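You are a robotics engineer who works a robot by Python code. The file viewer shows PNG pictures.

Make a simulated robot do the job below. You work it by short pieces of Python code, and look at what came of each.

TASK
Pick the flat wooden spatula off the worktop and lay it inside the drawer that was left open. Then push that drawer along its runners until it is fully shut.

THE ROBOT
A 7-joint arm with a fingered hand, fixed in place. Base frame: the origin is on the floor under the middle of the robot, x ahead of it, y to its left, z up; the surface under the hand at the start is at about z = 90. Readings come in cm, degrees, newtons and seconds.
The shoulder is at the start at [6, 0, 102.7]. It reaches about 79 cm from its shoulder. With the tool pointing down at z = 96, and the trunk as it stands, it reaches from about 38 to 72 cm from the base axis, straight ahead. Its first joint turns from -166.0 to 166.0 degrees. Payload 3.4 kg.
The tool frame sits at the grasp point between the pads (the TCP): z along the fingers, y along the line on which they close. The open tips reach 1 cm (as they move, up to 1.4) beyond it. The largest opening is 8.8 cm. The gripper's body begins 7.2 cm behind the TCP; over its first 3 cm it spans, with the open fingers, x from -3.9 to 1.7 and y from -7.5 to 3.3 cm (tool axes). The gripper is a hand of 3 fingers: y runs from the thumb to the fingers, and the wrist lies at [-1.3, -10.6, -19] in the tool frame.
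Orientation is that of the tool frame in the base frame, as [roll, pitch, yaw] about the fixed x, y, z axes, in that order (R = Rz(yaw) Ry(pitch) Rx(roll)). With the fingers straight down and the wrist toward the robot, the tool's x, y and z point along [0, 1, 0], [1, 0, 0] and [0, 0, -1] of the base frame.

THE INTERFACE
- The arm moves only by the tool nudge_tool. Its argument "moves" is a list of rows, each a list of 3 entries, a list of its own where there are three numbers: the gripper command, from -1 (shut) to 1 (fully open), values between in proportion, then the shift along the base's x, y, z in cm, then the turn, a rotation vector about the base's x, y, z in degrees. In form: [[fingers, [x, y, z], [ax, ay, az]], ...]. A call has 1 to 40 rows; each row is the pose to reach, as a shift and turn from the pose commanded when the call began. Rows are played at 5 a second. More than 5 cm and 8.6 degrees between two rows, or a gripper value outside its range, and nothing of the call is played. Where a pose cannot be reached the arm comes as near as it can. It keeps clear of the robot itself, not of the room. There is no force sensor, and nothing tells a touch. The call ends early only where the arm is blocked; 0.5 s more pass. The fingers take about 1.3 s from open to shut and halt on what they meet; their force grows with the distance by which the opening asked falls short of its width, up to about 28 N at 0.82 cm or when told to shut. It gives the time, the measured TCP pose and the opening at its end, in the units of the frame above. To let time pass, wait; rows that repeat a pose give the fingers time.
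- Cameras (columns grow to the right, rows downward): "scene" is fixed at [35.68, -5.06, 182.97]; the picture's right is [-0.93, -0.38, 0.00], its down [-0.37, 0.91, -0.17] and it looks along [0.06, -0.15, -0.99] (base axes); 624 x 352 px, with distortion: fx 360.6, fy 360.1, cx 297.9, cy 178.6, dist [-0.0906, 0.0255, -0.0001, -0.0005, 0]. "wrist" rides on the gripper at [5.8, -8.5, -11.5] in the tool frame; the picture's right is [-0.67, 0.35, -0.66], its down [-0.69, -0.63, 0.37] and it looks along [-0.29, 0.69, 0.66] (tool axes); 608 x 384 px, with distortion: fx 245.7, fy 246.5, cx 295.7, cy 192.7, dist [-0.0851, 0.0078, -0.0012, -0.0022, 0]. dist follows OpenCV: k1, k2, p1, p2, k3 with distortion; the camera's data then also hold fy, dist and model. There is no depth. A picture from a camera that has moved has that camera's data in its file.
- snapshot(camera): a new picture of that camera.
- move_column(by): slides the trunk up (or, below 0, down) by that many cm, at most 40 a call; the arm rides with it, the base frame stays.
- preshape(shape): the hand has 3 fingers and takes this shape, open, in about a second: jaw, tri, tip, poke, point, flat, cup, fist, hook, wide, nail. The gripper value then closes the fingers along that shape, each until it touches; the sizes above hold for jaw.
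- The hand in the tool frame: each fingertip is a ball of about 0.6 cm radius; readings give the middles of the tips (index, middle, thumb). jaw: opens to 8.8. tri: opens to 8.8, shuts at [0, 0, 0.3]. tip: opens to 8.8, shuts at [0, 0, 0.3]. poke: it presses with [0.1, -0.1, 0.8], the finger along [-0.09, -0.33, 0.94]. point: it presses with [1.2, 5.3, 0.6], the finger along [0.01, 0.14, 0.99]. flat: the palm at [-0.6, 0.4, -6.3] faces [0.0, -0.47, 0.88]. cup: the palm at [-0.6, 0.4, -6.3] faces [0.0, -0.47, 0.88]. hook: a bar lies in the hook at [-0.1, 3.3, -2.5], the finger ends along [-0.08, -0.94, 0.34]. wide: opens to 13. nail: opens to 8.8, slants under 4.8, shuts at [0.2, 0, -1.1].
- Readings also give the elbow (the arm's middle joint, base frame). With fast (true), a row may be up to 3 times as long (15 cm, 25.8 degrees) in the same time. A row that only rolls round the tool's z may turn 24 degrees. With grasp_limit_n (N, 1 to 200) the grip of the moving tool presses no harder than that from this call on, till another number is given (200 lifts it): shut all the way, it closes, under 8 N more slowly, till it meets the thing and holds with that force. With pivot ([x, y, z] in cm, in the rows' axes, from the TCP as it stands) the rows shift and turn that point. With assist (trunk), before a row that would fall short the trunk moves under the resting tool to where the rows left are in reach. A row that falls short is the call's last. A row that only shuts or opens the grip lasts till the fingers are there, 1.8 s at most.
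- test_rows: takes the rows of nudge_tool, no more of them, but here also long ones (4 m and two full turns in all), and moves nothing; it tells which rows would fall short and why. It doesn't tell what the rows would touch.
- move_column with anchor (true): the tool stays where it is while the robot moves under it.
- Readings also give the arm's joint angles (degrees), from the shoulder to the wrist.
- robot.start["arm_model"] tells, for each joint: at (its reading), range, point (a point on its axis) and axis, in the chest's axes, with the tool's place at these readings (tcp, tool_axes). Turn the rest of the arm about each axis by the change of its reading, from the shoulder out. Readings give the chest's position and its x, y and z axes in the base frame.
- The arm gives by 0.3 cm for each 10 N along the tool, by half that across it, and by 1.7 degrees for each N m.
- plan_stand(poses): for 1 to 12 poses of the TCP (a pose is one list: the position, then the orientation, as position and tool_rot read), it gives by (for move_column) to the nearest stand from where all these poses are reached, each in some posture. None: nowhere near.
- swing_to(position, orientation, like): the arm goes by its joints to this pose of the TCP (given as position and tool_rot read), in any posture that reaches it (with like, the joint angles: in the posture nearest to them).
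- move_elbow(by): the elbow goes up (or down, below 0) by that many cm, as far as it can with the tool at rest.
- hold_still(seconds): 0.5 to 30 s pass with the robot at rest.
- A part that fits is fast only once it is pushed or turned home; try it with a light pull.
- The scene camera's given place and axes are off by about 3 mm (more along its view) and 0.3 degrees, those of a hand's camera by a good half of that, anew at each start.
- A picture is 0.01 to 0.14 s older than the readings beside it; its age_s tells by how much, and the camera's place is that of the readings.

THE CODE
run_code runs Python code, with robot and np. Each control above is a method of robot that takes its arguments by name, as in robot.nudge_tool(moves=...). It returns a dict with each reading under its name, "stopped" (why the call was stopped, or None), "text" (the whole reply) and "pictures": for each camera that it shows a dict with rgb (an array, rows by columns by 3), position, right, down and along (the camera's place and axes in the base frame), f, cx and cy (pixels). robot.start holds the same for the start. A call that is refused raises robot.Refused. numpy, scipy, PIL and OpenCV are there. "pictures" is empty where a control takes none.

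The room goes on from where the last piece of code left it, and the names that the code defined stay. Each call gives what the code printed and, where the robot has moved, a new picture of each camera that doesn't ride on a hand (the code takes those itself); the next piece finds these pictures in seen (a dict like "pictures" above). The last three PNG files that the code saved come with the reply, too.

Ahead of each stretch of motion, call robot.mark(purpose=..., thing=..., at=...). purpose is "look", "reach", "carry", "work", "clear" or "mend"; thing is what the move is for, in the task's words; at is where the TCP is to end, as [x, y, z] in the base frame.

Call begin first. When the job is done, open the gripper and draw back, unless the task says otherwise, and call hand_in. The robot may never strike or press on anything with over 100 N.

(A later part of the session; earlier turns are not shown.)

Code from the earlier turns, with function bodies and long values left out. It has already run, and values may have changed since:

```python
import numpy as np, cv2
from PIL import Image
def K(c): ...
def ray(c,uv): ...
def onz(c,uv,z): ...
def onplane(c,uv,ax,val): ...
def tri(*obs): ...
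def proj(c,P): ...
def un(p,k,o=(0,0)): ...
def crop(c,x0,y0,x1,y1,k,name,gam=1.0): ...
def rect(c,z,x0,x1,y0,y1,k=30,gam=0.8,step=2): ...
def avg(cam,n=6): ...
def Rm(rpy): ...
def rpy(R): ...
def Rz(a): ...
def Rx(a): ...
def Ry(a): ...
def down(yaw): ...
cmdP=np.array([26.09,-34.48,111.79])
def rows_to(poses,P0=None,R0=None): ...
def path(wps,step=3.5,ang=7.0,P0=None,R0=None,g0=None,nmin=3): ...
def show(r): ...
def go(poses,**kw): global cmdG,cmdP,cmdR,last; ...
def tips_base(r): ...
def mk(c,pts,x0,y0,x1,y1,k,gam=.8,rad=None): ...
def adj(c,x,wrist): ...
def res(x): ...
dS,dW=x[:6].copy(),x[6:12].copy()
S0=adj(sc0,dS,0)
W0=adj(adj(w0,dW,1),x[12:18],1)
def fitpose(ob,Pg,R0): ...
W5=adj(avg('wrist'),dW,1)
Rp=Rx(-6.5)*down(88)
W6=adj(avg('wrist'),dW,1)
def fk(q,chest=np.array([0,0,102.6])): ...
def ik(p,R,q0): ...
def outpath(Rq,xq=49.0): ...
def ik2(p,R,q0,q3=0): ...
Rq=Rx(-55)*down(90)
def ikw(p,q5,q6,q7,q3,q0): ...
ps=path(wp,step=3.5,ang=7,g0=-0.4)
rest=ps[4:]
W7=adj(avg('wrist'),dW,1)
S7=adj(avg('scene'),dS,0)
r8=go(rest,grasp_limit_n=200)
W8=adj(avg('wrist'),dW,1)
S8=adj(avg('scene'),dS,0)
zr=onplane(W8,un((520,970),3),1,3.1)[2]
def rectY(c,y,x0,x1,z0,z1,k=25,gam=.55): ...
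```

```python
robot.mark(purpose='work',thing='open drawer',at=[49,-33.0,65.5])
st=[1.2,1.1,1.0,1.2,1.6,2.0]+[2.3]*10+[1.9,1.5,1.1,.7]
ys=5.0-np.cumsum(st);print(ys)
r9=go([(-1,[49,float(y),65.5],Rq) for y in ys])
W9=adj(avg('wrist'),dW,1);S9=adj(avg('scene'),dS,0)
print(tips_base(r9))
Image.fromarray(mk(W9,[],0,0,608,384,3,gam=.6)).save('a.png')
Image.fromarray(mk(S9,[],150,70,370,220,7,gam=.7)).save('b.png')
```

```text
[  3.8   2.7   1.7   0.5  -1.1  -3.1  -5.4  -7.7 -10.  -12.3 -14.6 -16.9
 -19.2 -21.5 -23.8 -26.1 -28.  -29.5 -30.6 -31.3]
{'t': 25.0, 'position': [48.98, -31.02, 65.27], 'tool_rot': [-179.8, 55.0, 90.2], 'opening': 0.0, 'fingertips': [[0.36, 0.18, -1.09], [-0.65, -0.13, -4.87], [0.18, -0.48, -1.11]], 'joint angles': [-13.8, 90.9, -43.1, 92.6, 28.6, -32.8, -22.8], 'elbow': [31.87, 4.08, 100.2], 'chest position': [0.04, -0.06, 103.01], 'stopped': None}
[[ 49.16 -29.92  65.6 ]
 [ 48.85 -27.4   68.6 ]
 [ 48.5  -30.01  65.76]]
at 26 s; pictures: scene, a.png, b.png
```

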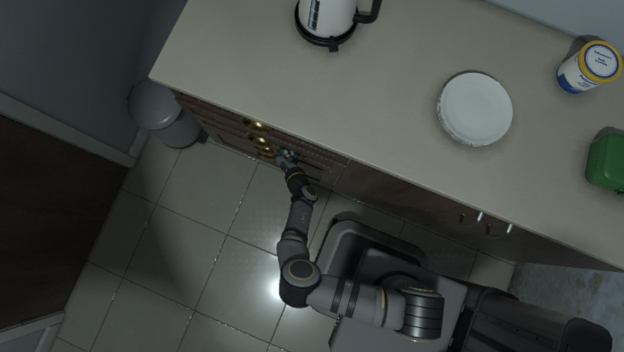

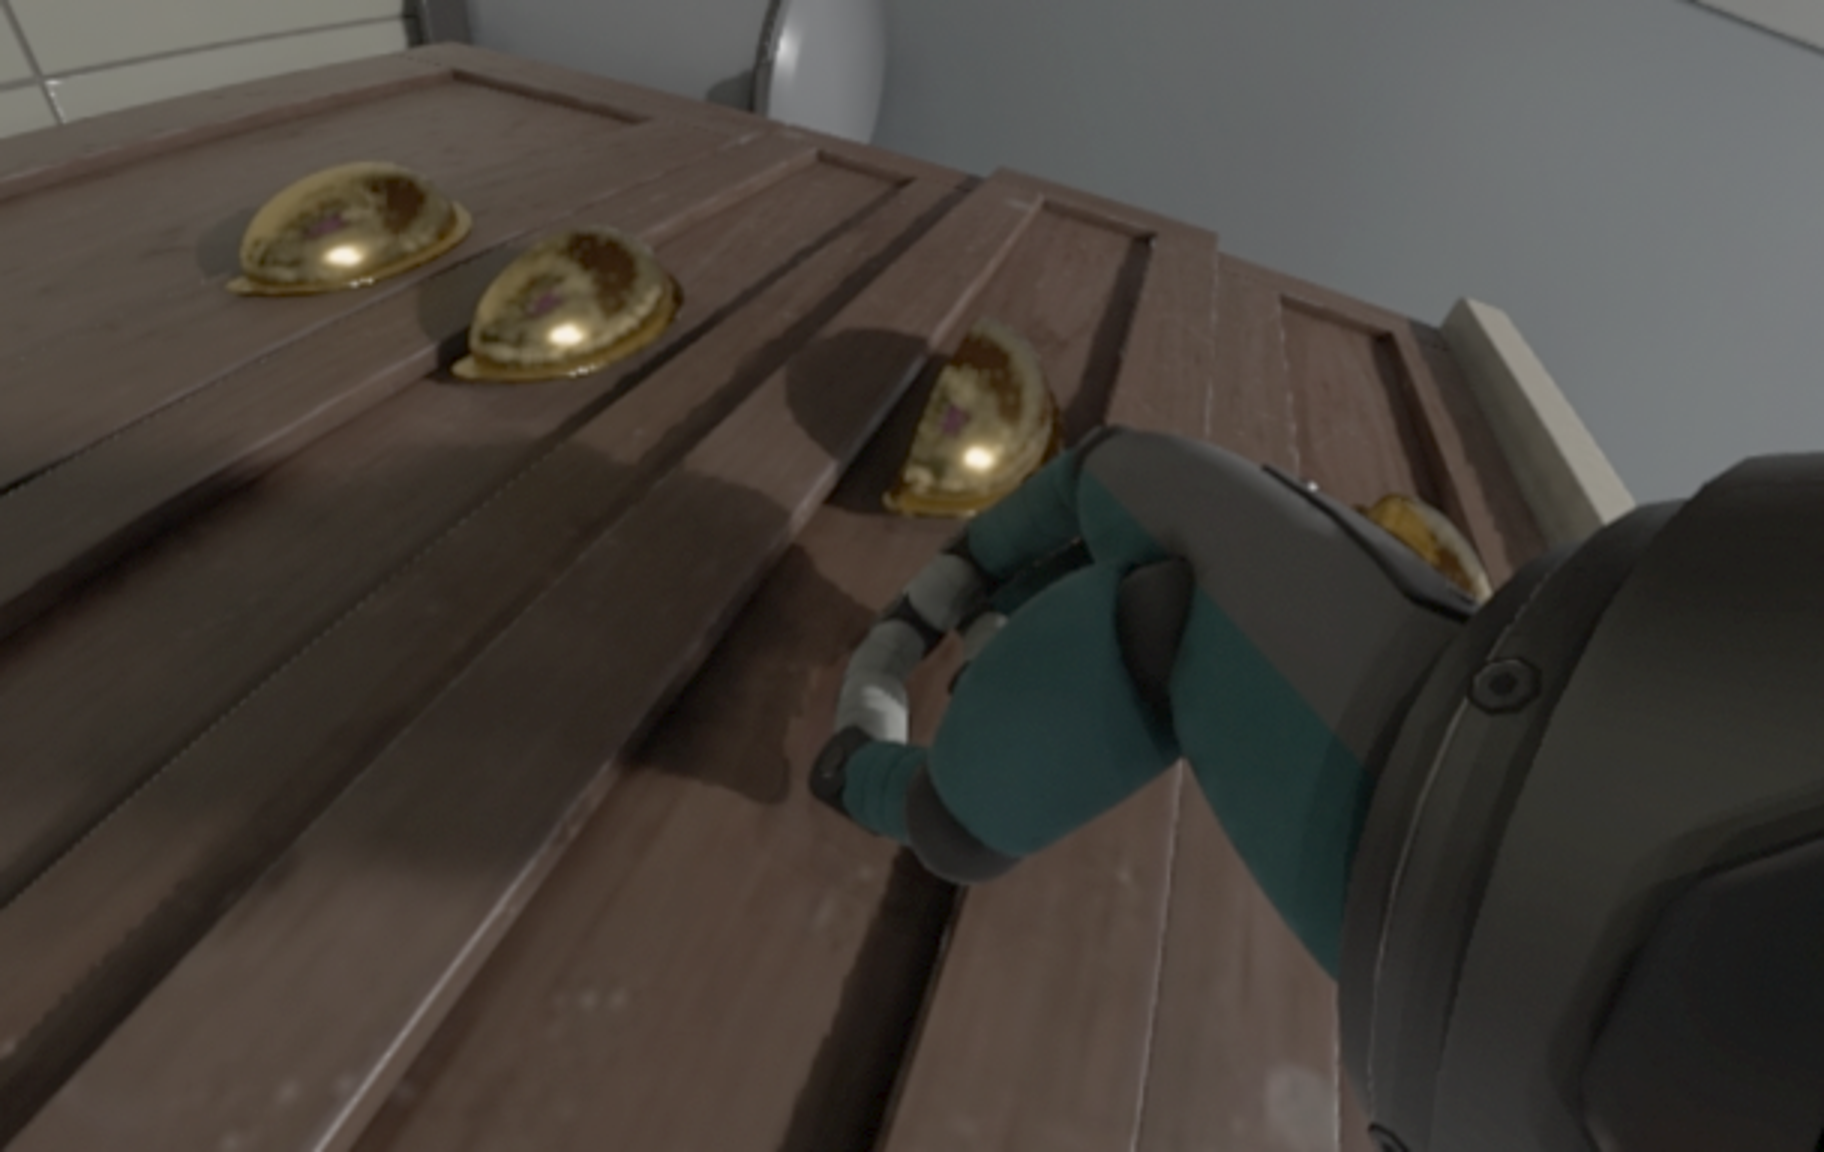

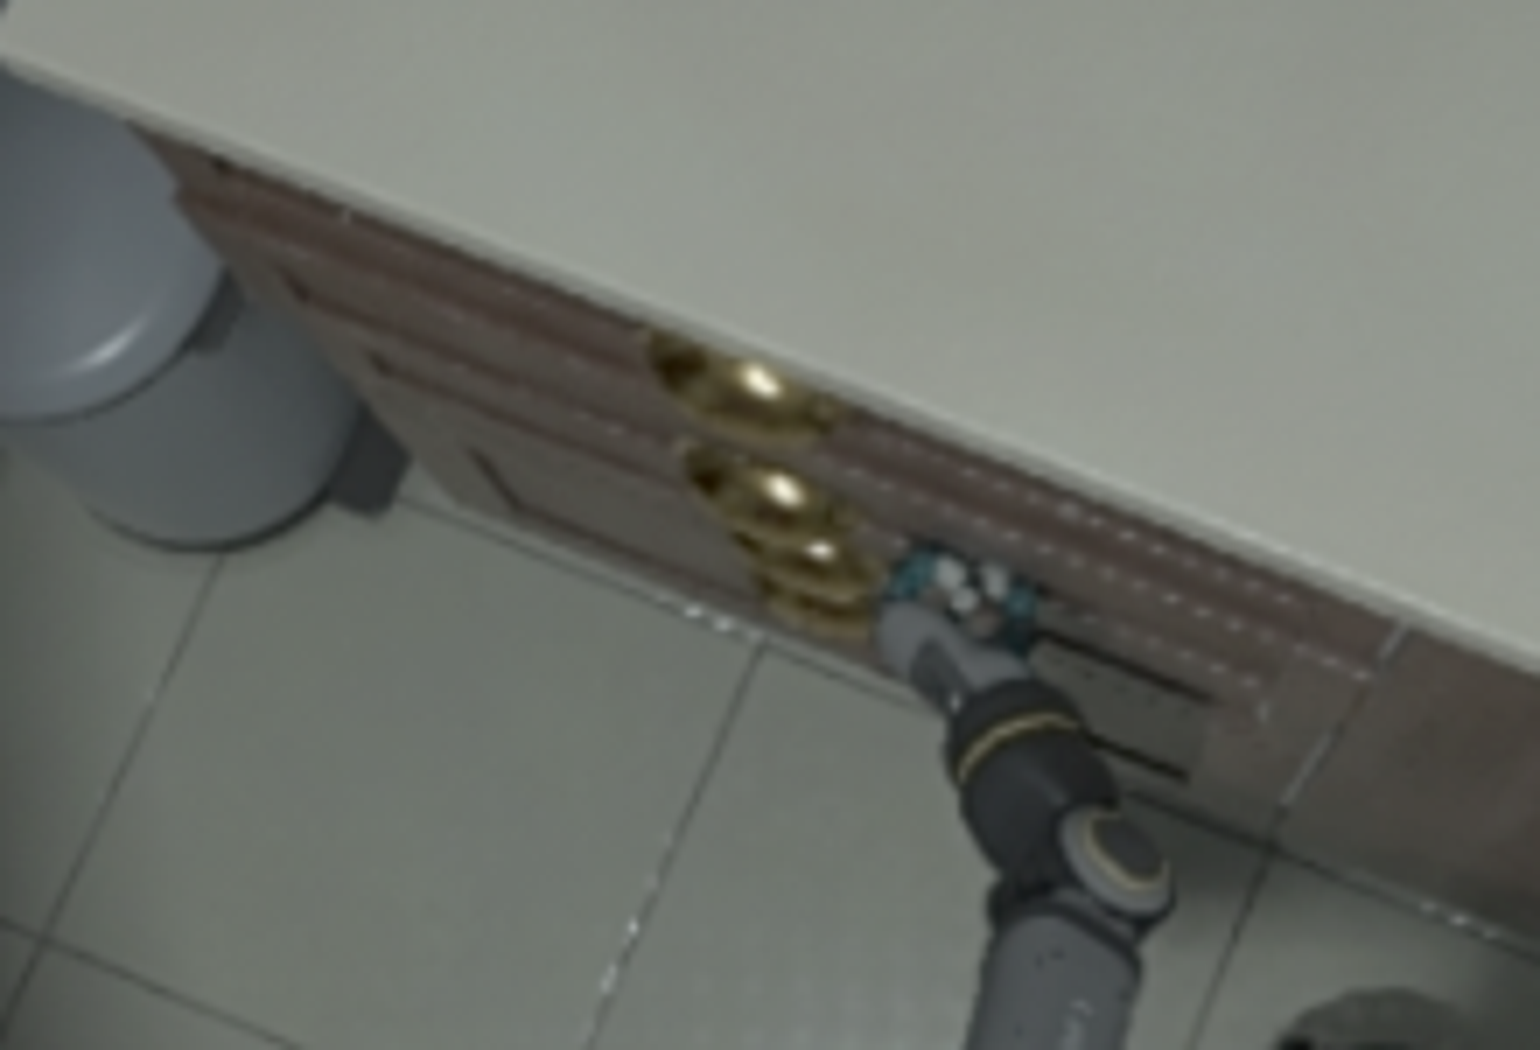

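```python
crop(W9,290,35,500,135,8,'a.png',.6)
for nm,p in dict(dr_low=(1001,166),dr_top=(1217,234),below=(975,177),above=(1219,252),above2=(1400,318),below2=(780,123)).items():
    print(nm,onplane(W9,un(p,3),0,89.6))
print('low rail',onz(W9,un((420,1010),3),61.8), 'low edge',onz(W9,un((150,1000),3),58.15))
```

```text
dr_low [ 89.6  -30.69  58.42]
dr_top [ 89.6  -30.78  72.16]
below [ 89.6  -31.74  56.96]
above [ 89.6  -31.71  72.7 ]
above2 [ 89.6  -31.91  84.16]
below2 [ 89.6  -31.75  43.27]
low rail [ 40.99 -30.89  61.8 ] low edge [ 39.27 -31.02  58.15]
at 26 s; pictures: a.png
```

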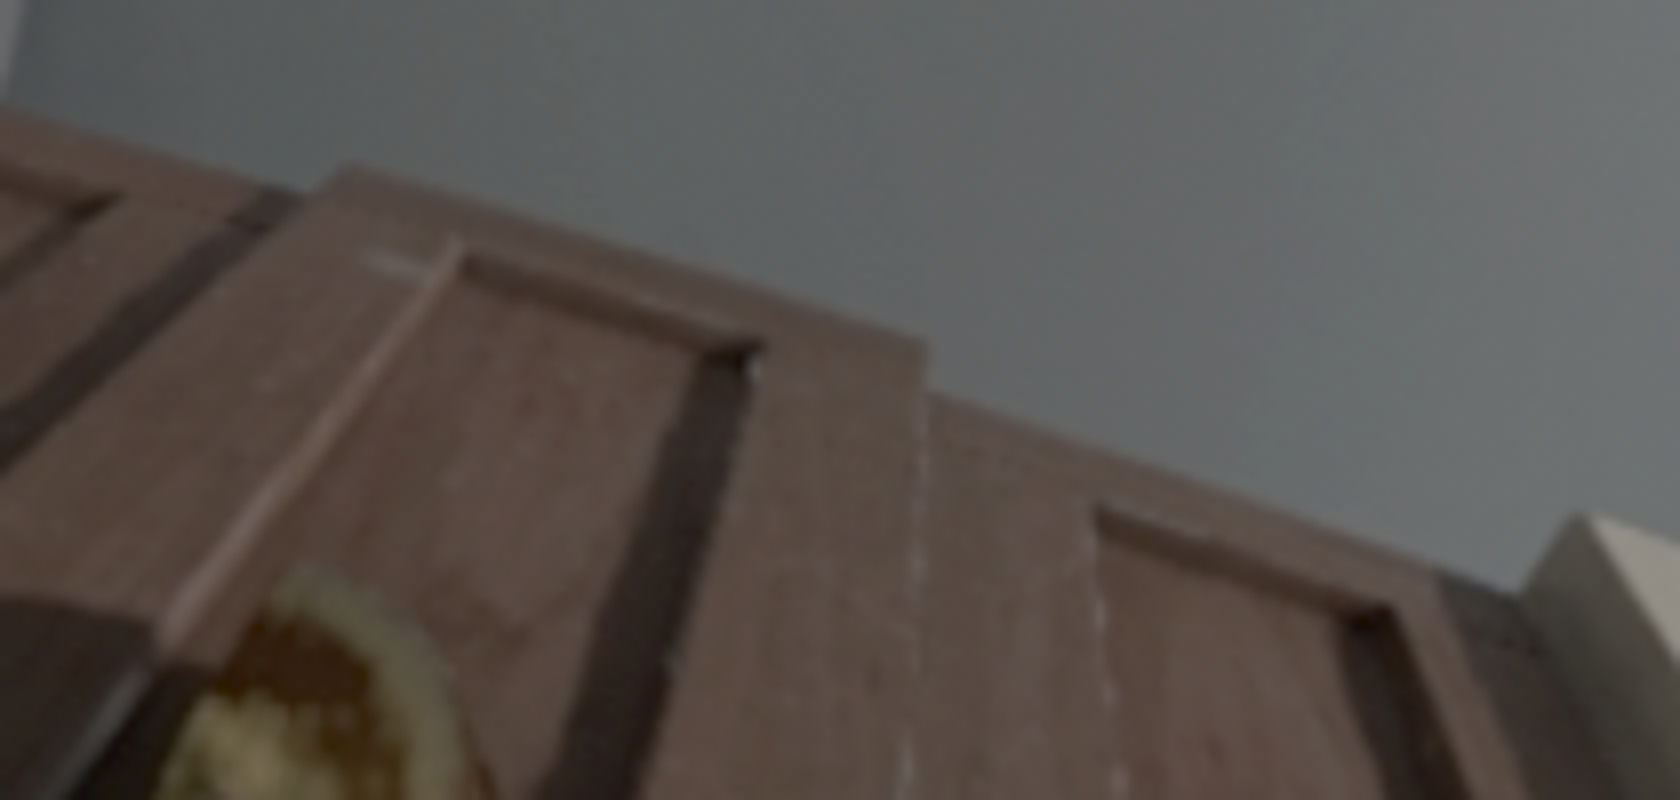

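```python
r10=go([(-1,[49,y,65.5],Rq) for y in (-31.8,-32.3,-32.6)])
W10=adj(avg('wrist'),dW,1)
print(tips_base(r10))
Image.fromarray(mk(W10,[],0,0,608,384,3,gam=.6)).save('a.png')
crop(W10,290,35,500,135,8,'b.png',.6)
```

```text
{'t': 28.7, 'position': [49.22, -32.09, 65.48], 'tool_rot': [-179.8, 55.0, 90.3], 'opening': 0.0, 'fingertips': [[0.36, 0.18, -1.09], [-0.65, -0.13, -4.87], [0.18, -0.48, -1.11]], 'joint angles': [-11.7, 91.0, -43.3, 91.3, 26.8, -32.9, -22.2], 'elbow': [32.0, 2.94, 99.94], 'chest position': [-0.04, 0.07, 103.02], 'stopped': None}
[[ 49.4  -30.99  65.81]
 [ 49.09 -28.47  68.81]
 [ 48.74 -31.08  65.97]]
at 29 s; pictures: scene, a.png, b.png
```

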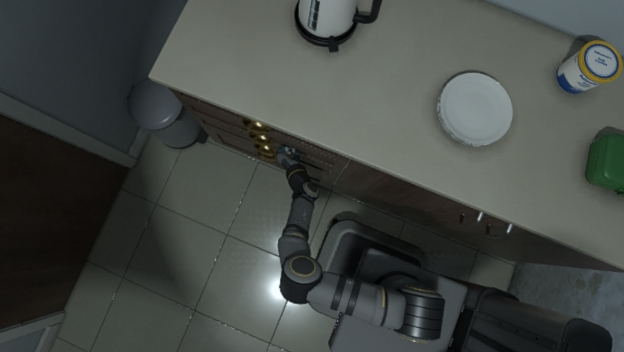

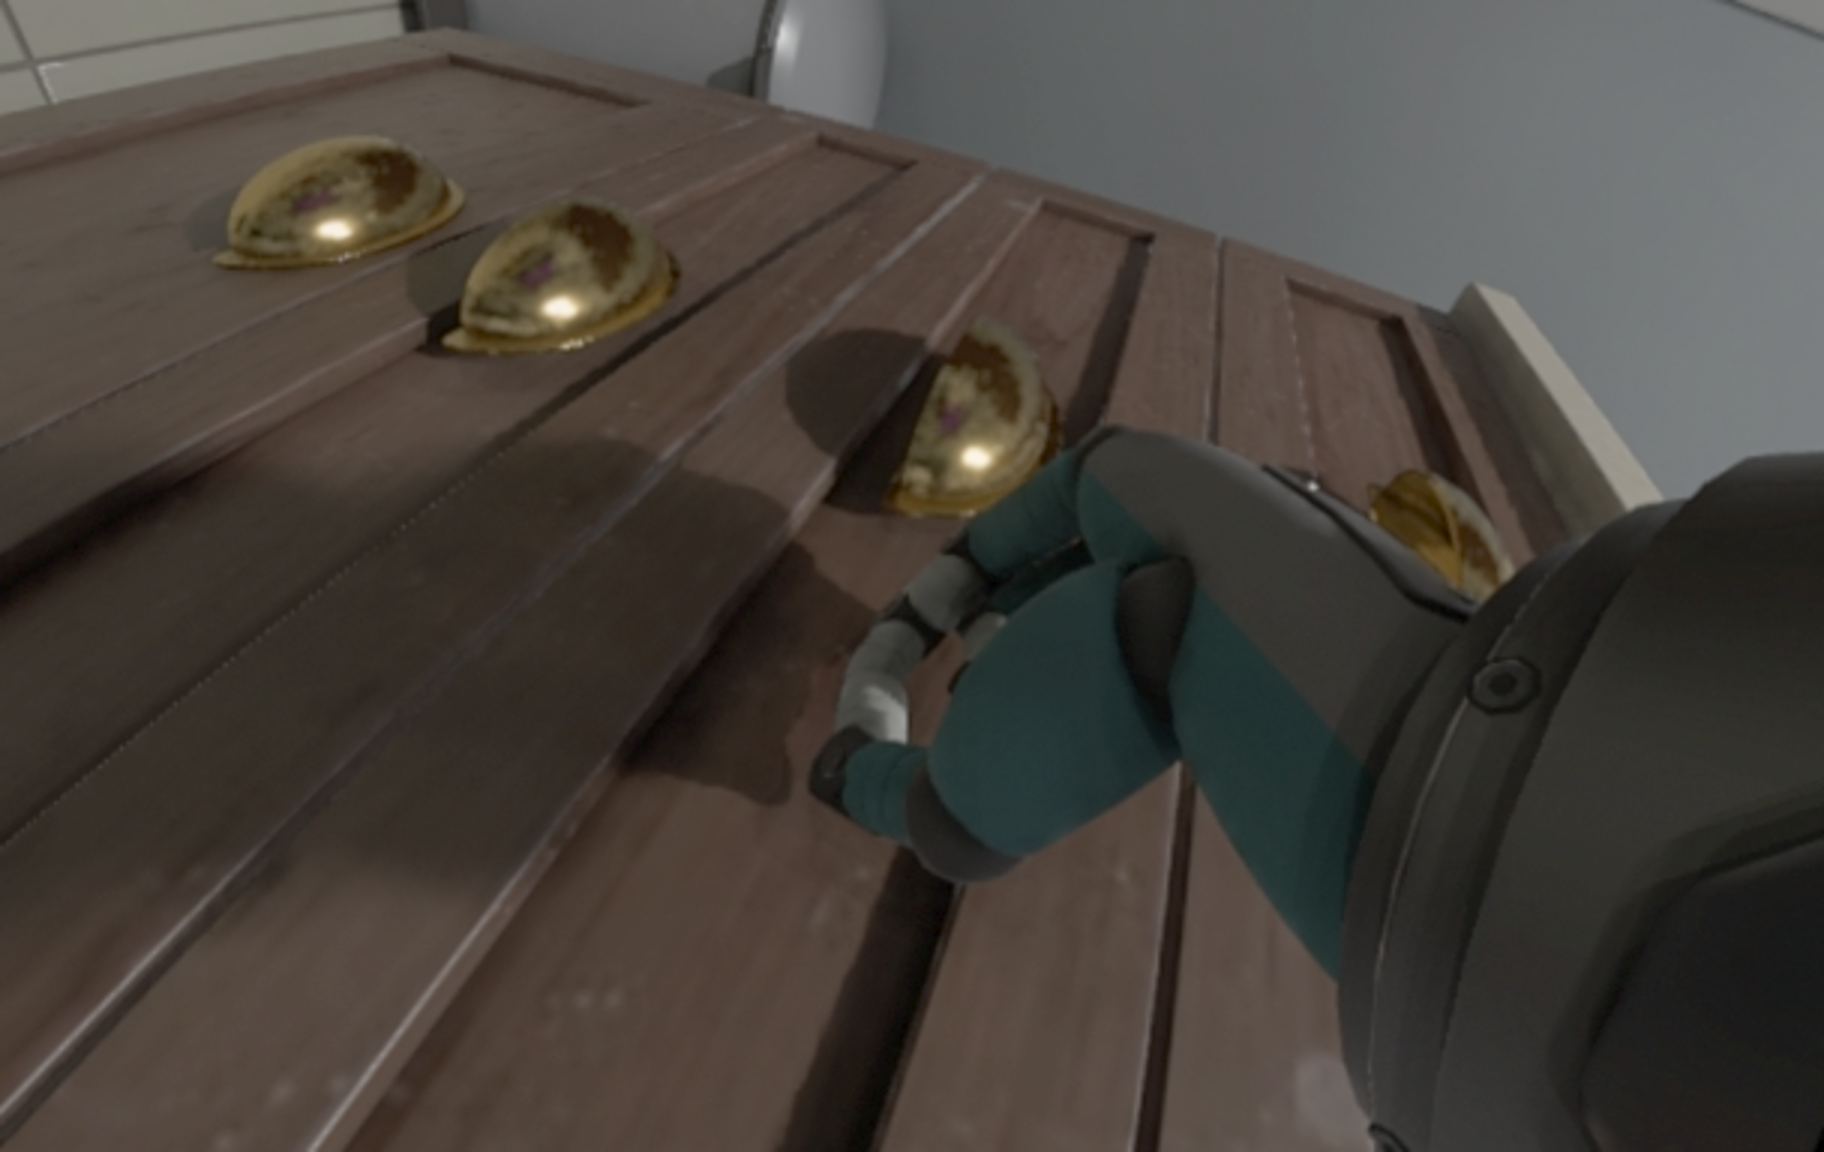

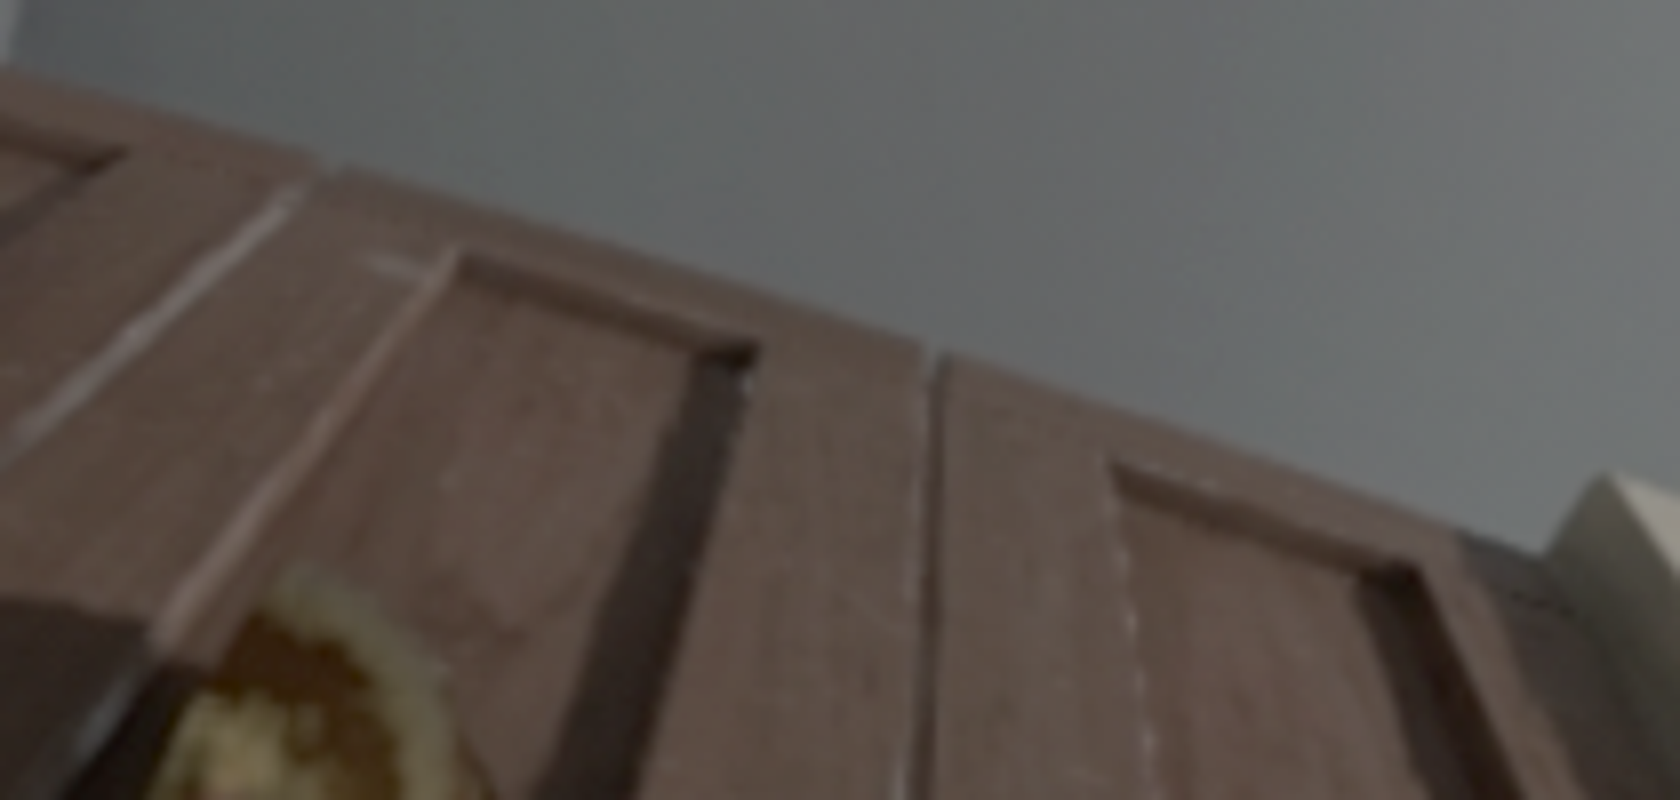

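```python
robot.mark(purpose='clear',thing='drawer',at=[48.5,-16,71])
ps=[(-1,[49,-31.0,65.5],Rq),(-0.7,[49,-28.2,66.0],Rq),(0.0,[48.9,-24.8,67.2],Rq),(0.6,[48.7,-21.3,68.7],Rq),(1,[48.6,-18.3,70.0],Rq),(1,[48.5,-16.6,70.8],Rq),(1,[48.5,-16,71],Rq)]
r11=go(ps)
W11=adj(avg('wrist'),dW,1);S11=adj(avg('scene'),dS,0)
Image.fromarray(mk(W11,[],0,0,608,384,3,gam=.6)).save('a.png')
Image.fromarray(np.vstack([mk(S0,[],0,0,624,352,2),mk(S11,[],0,0,624,352,2)])).save('b.png')
```

```text
{'t': 31.4, 'position': [48.73, -15.98, 70.98], 'tool_rot': [180.0, 55.0, 90.1], 'opening': 8.18, 'fingertips': [[0.04, 4.77, 0.23], [-0.7, -0.32, -4.01], [-0.06, -5.0, 0.1]], 'joint angles': [-45.2, 79.6, -44.9, 111.7, 53.3, -23.2, -33.9], 'elbow': [26.17, 16.86, 105.53], 'chest position': [-0.03, 0.05, 103.02], 'stopped': None}
at 32 s; pictures: scene, a.png, b.png
```

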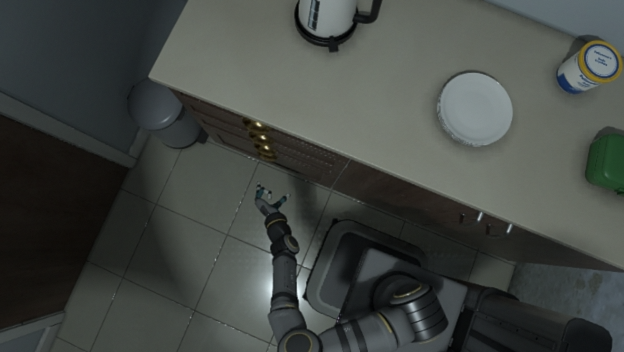

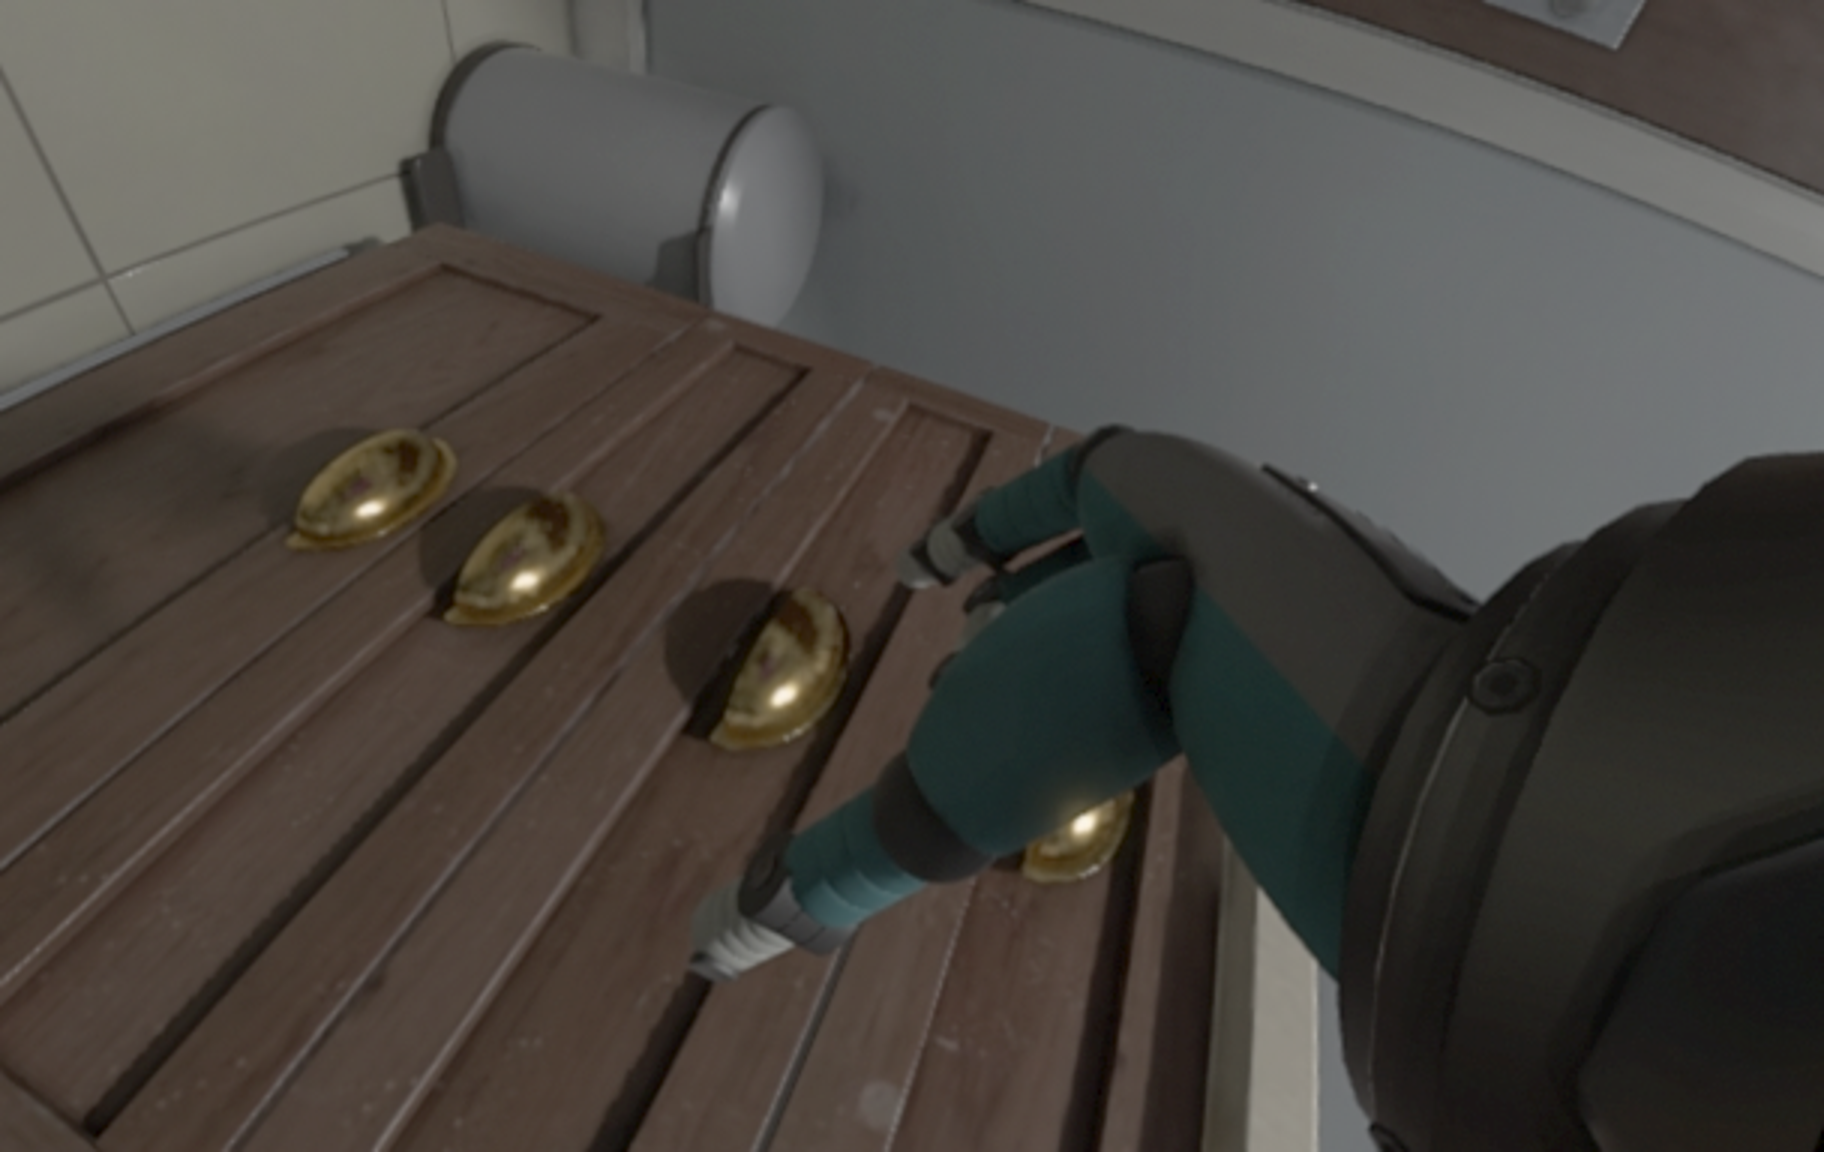

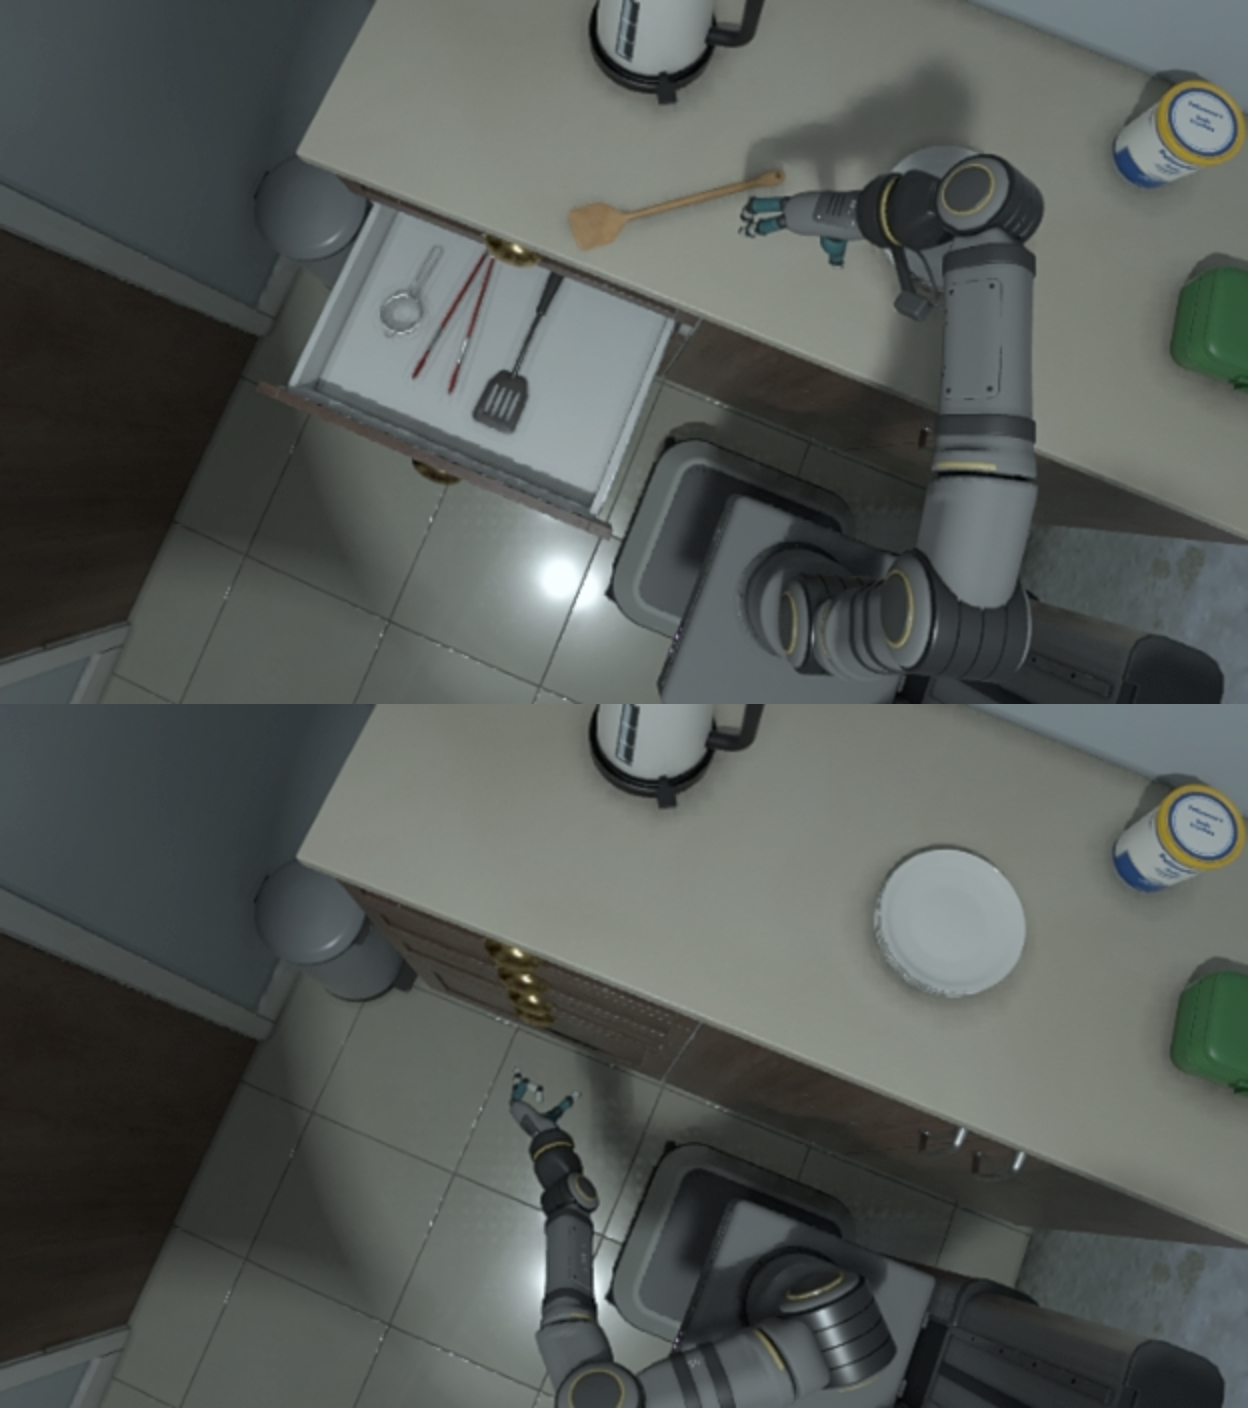

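Request:
hand_in()

```text
Handed in.
```

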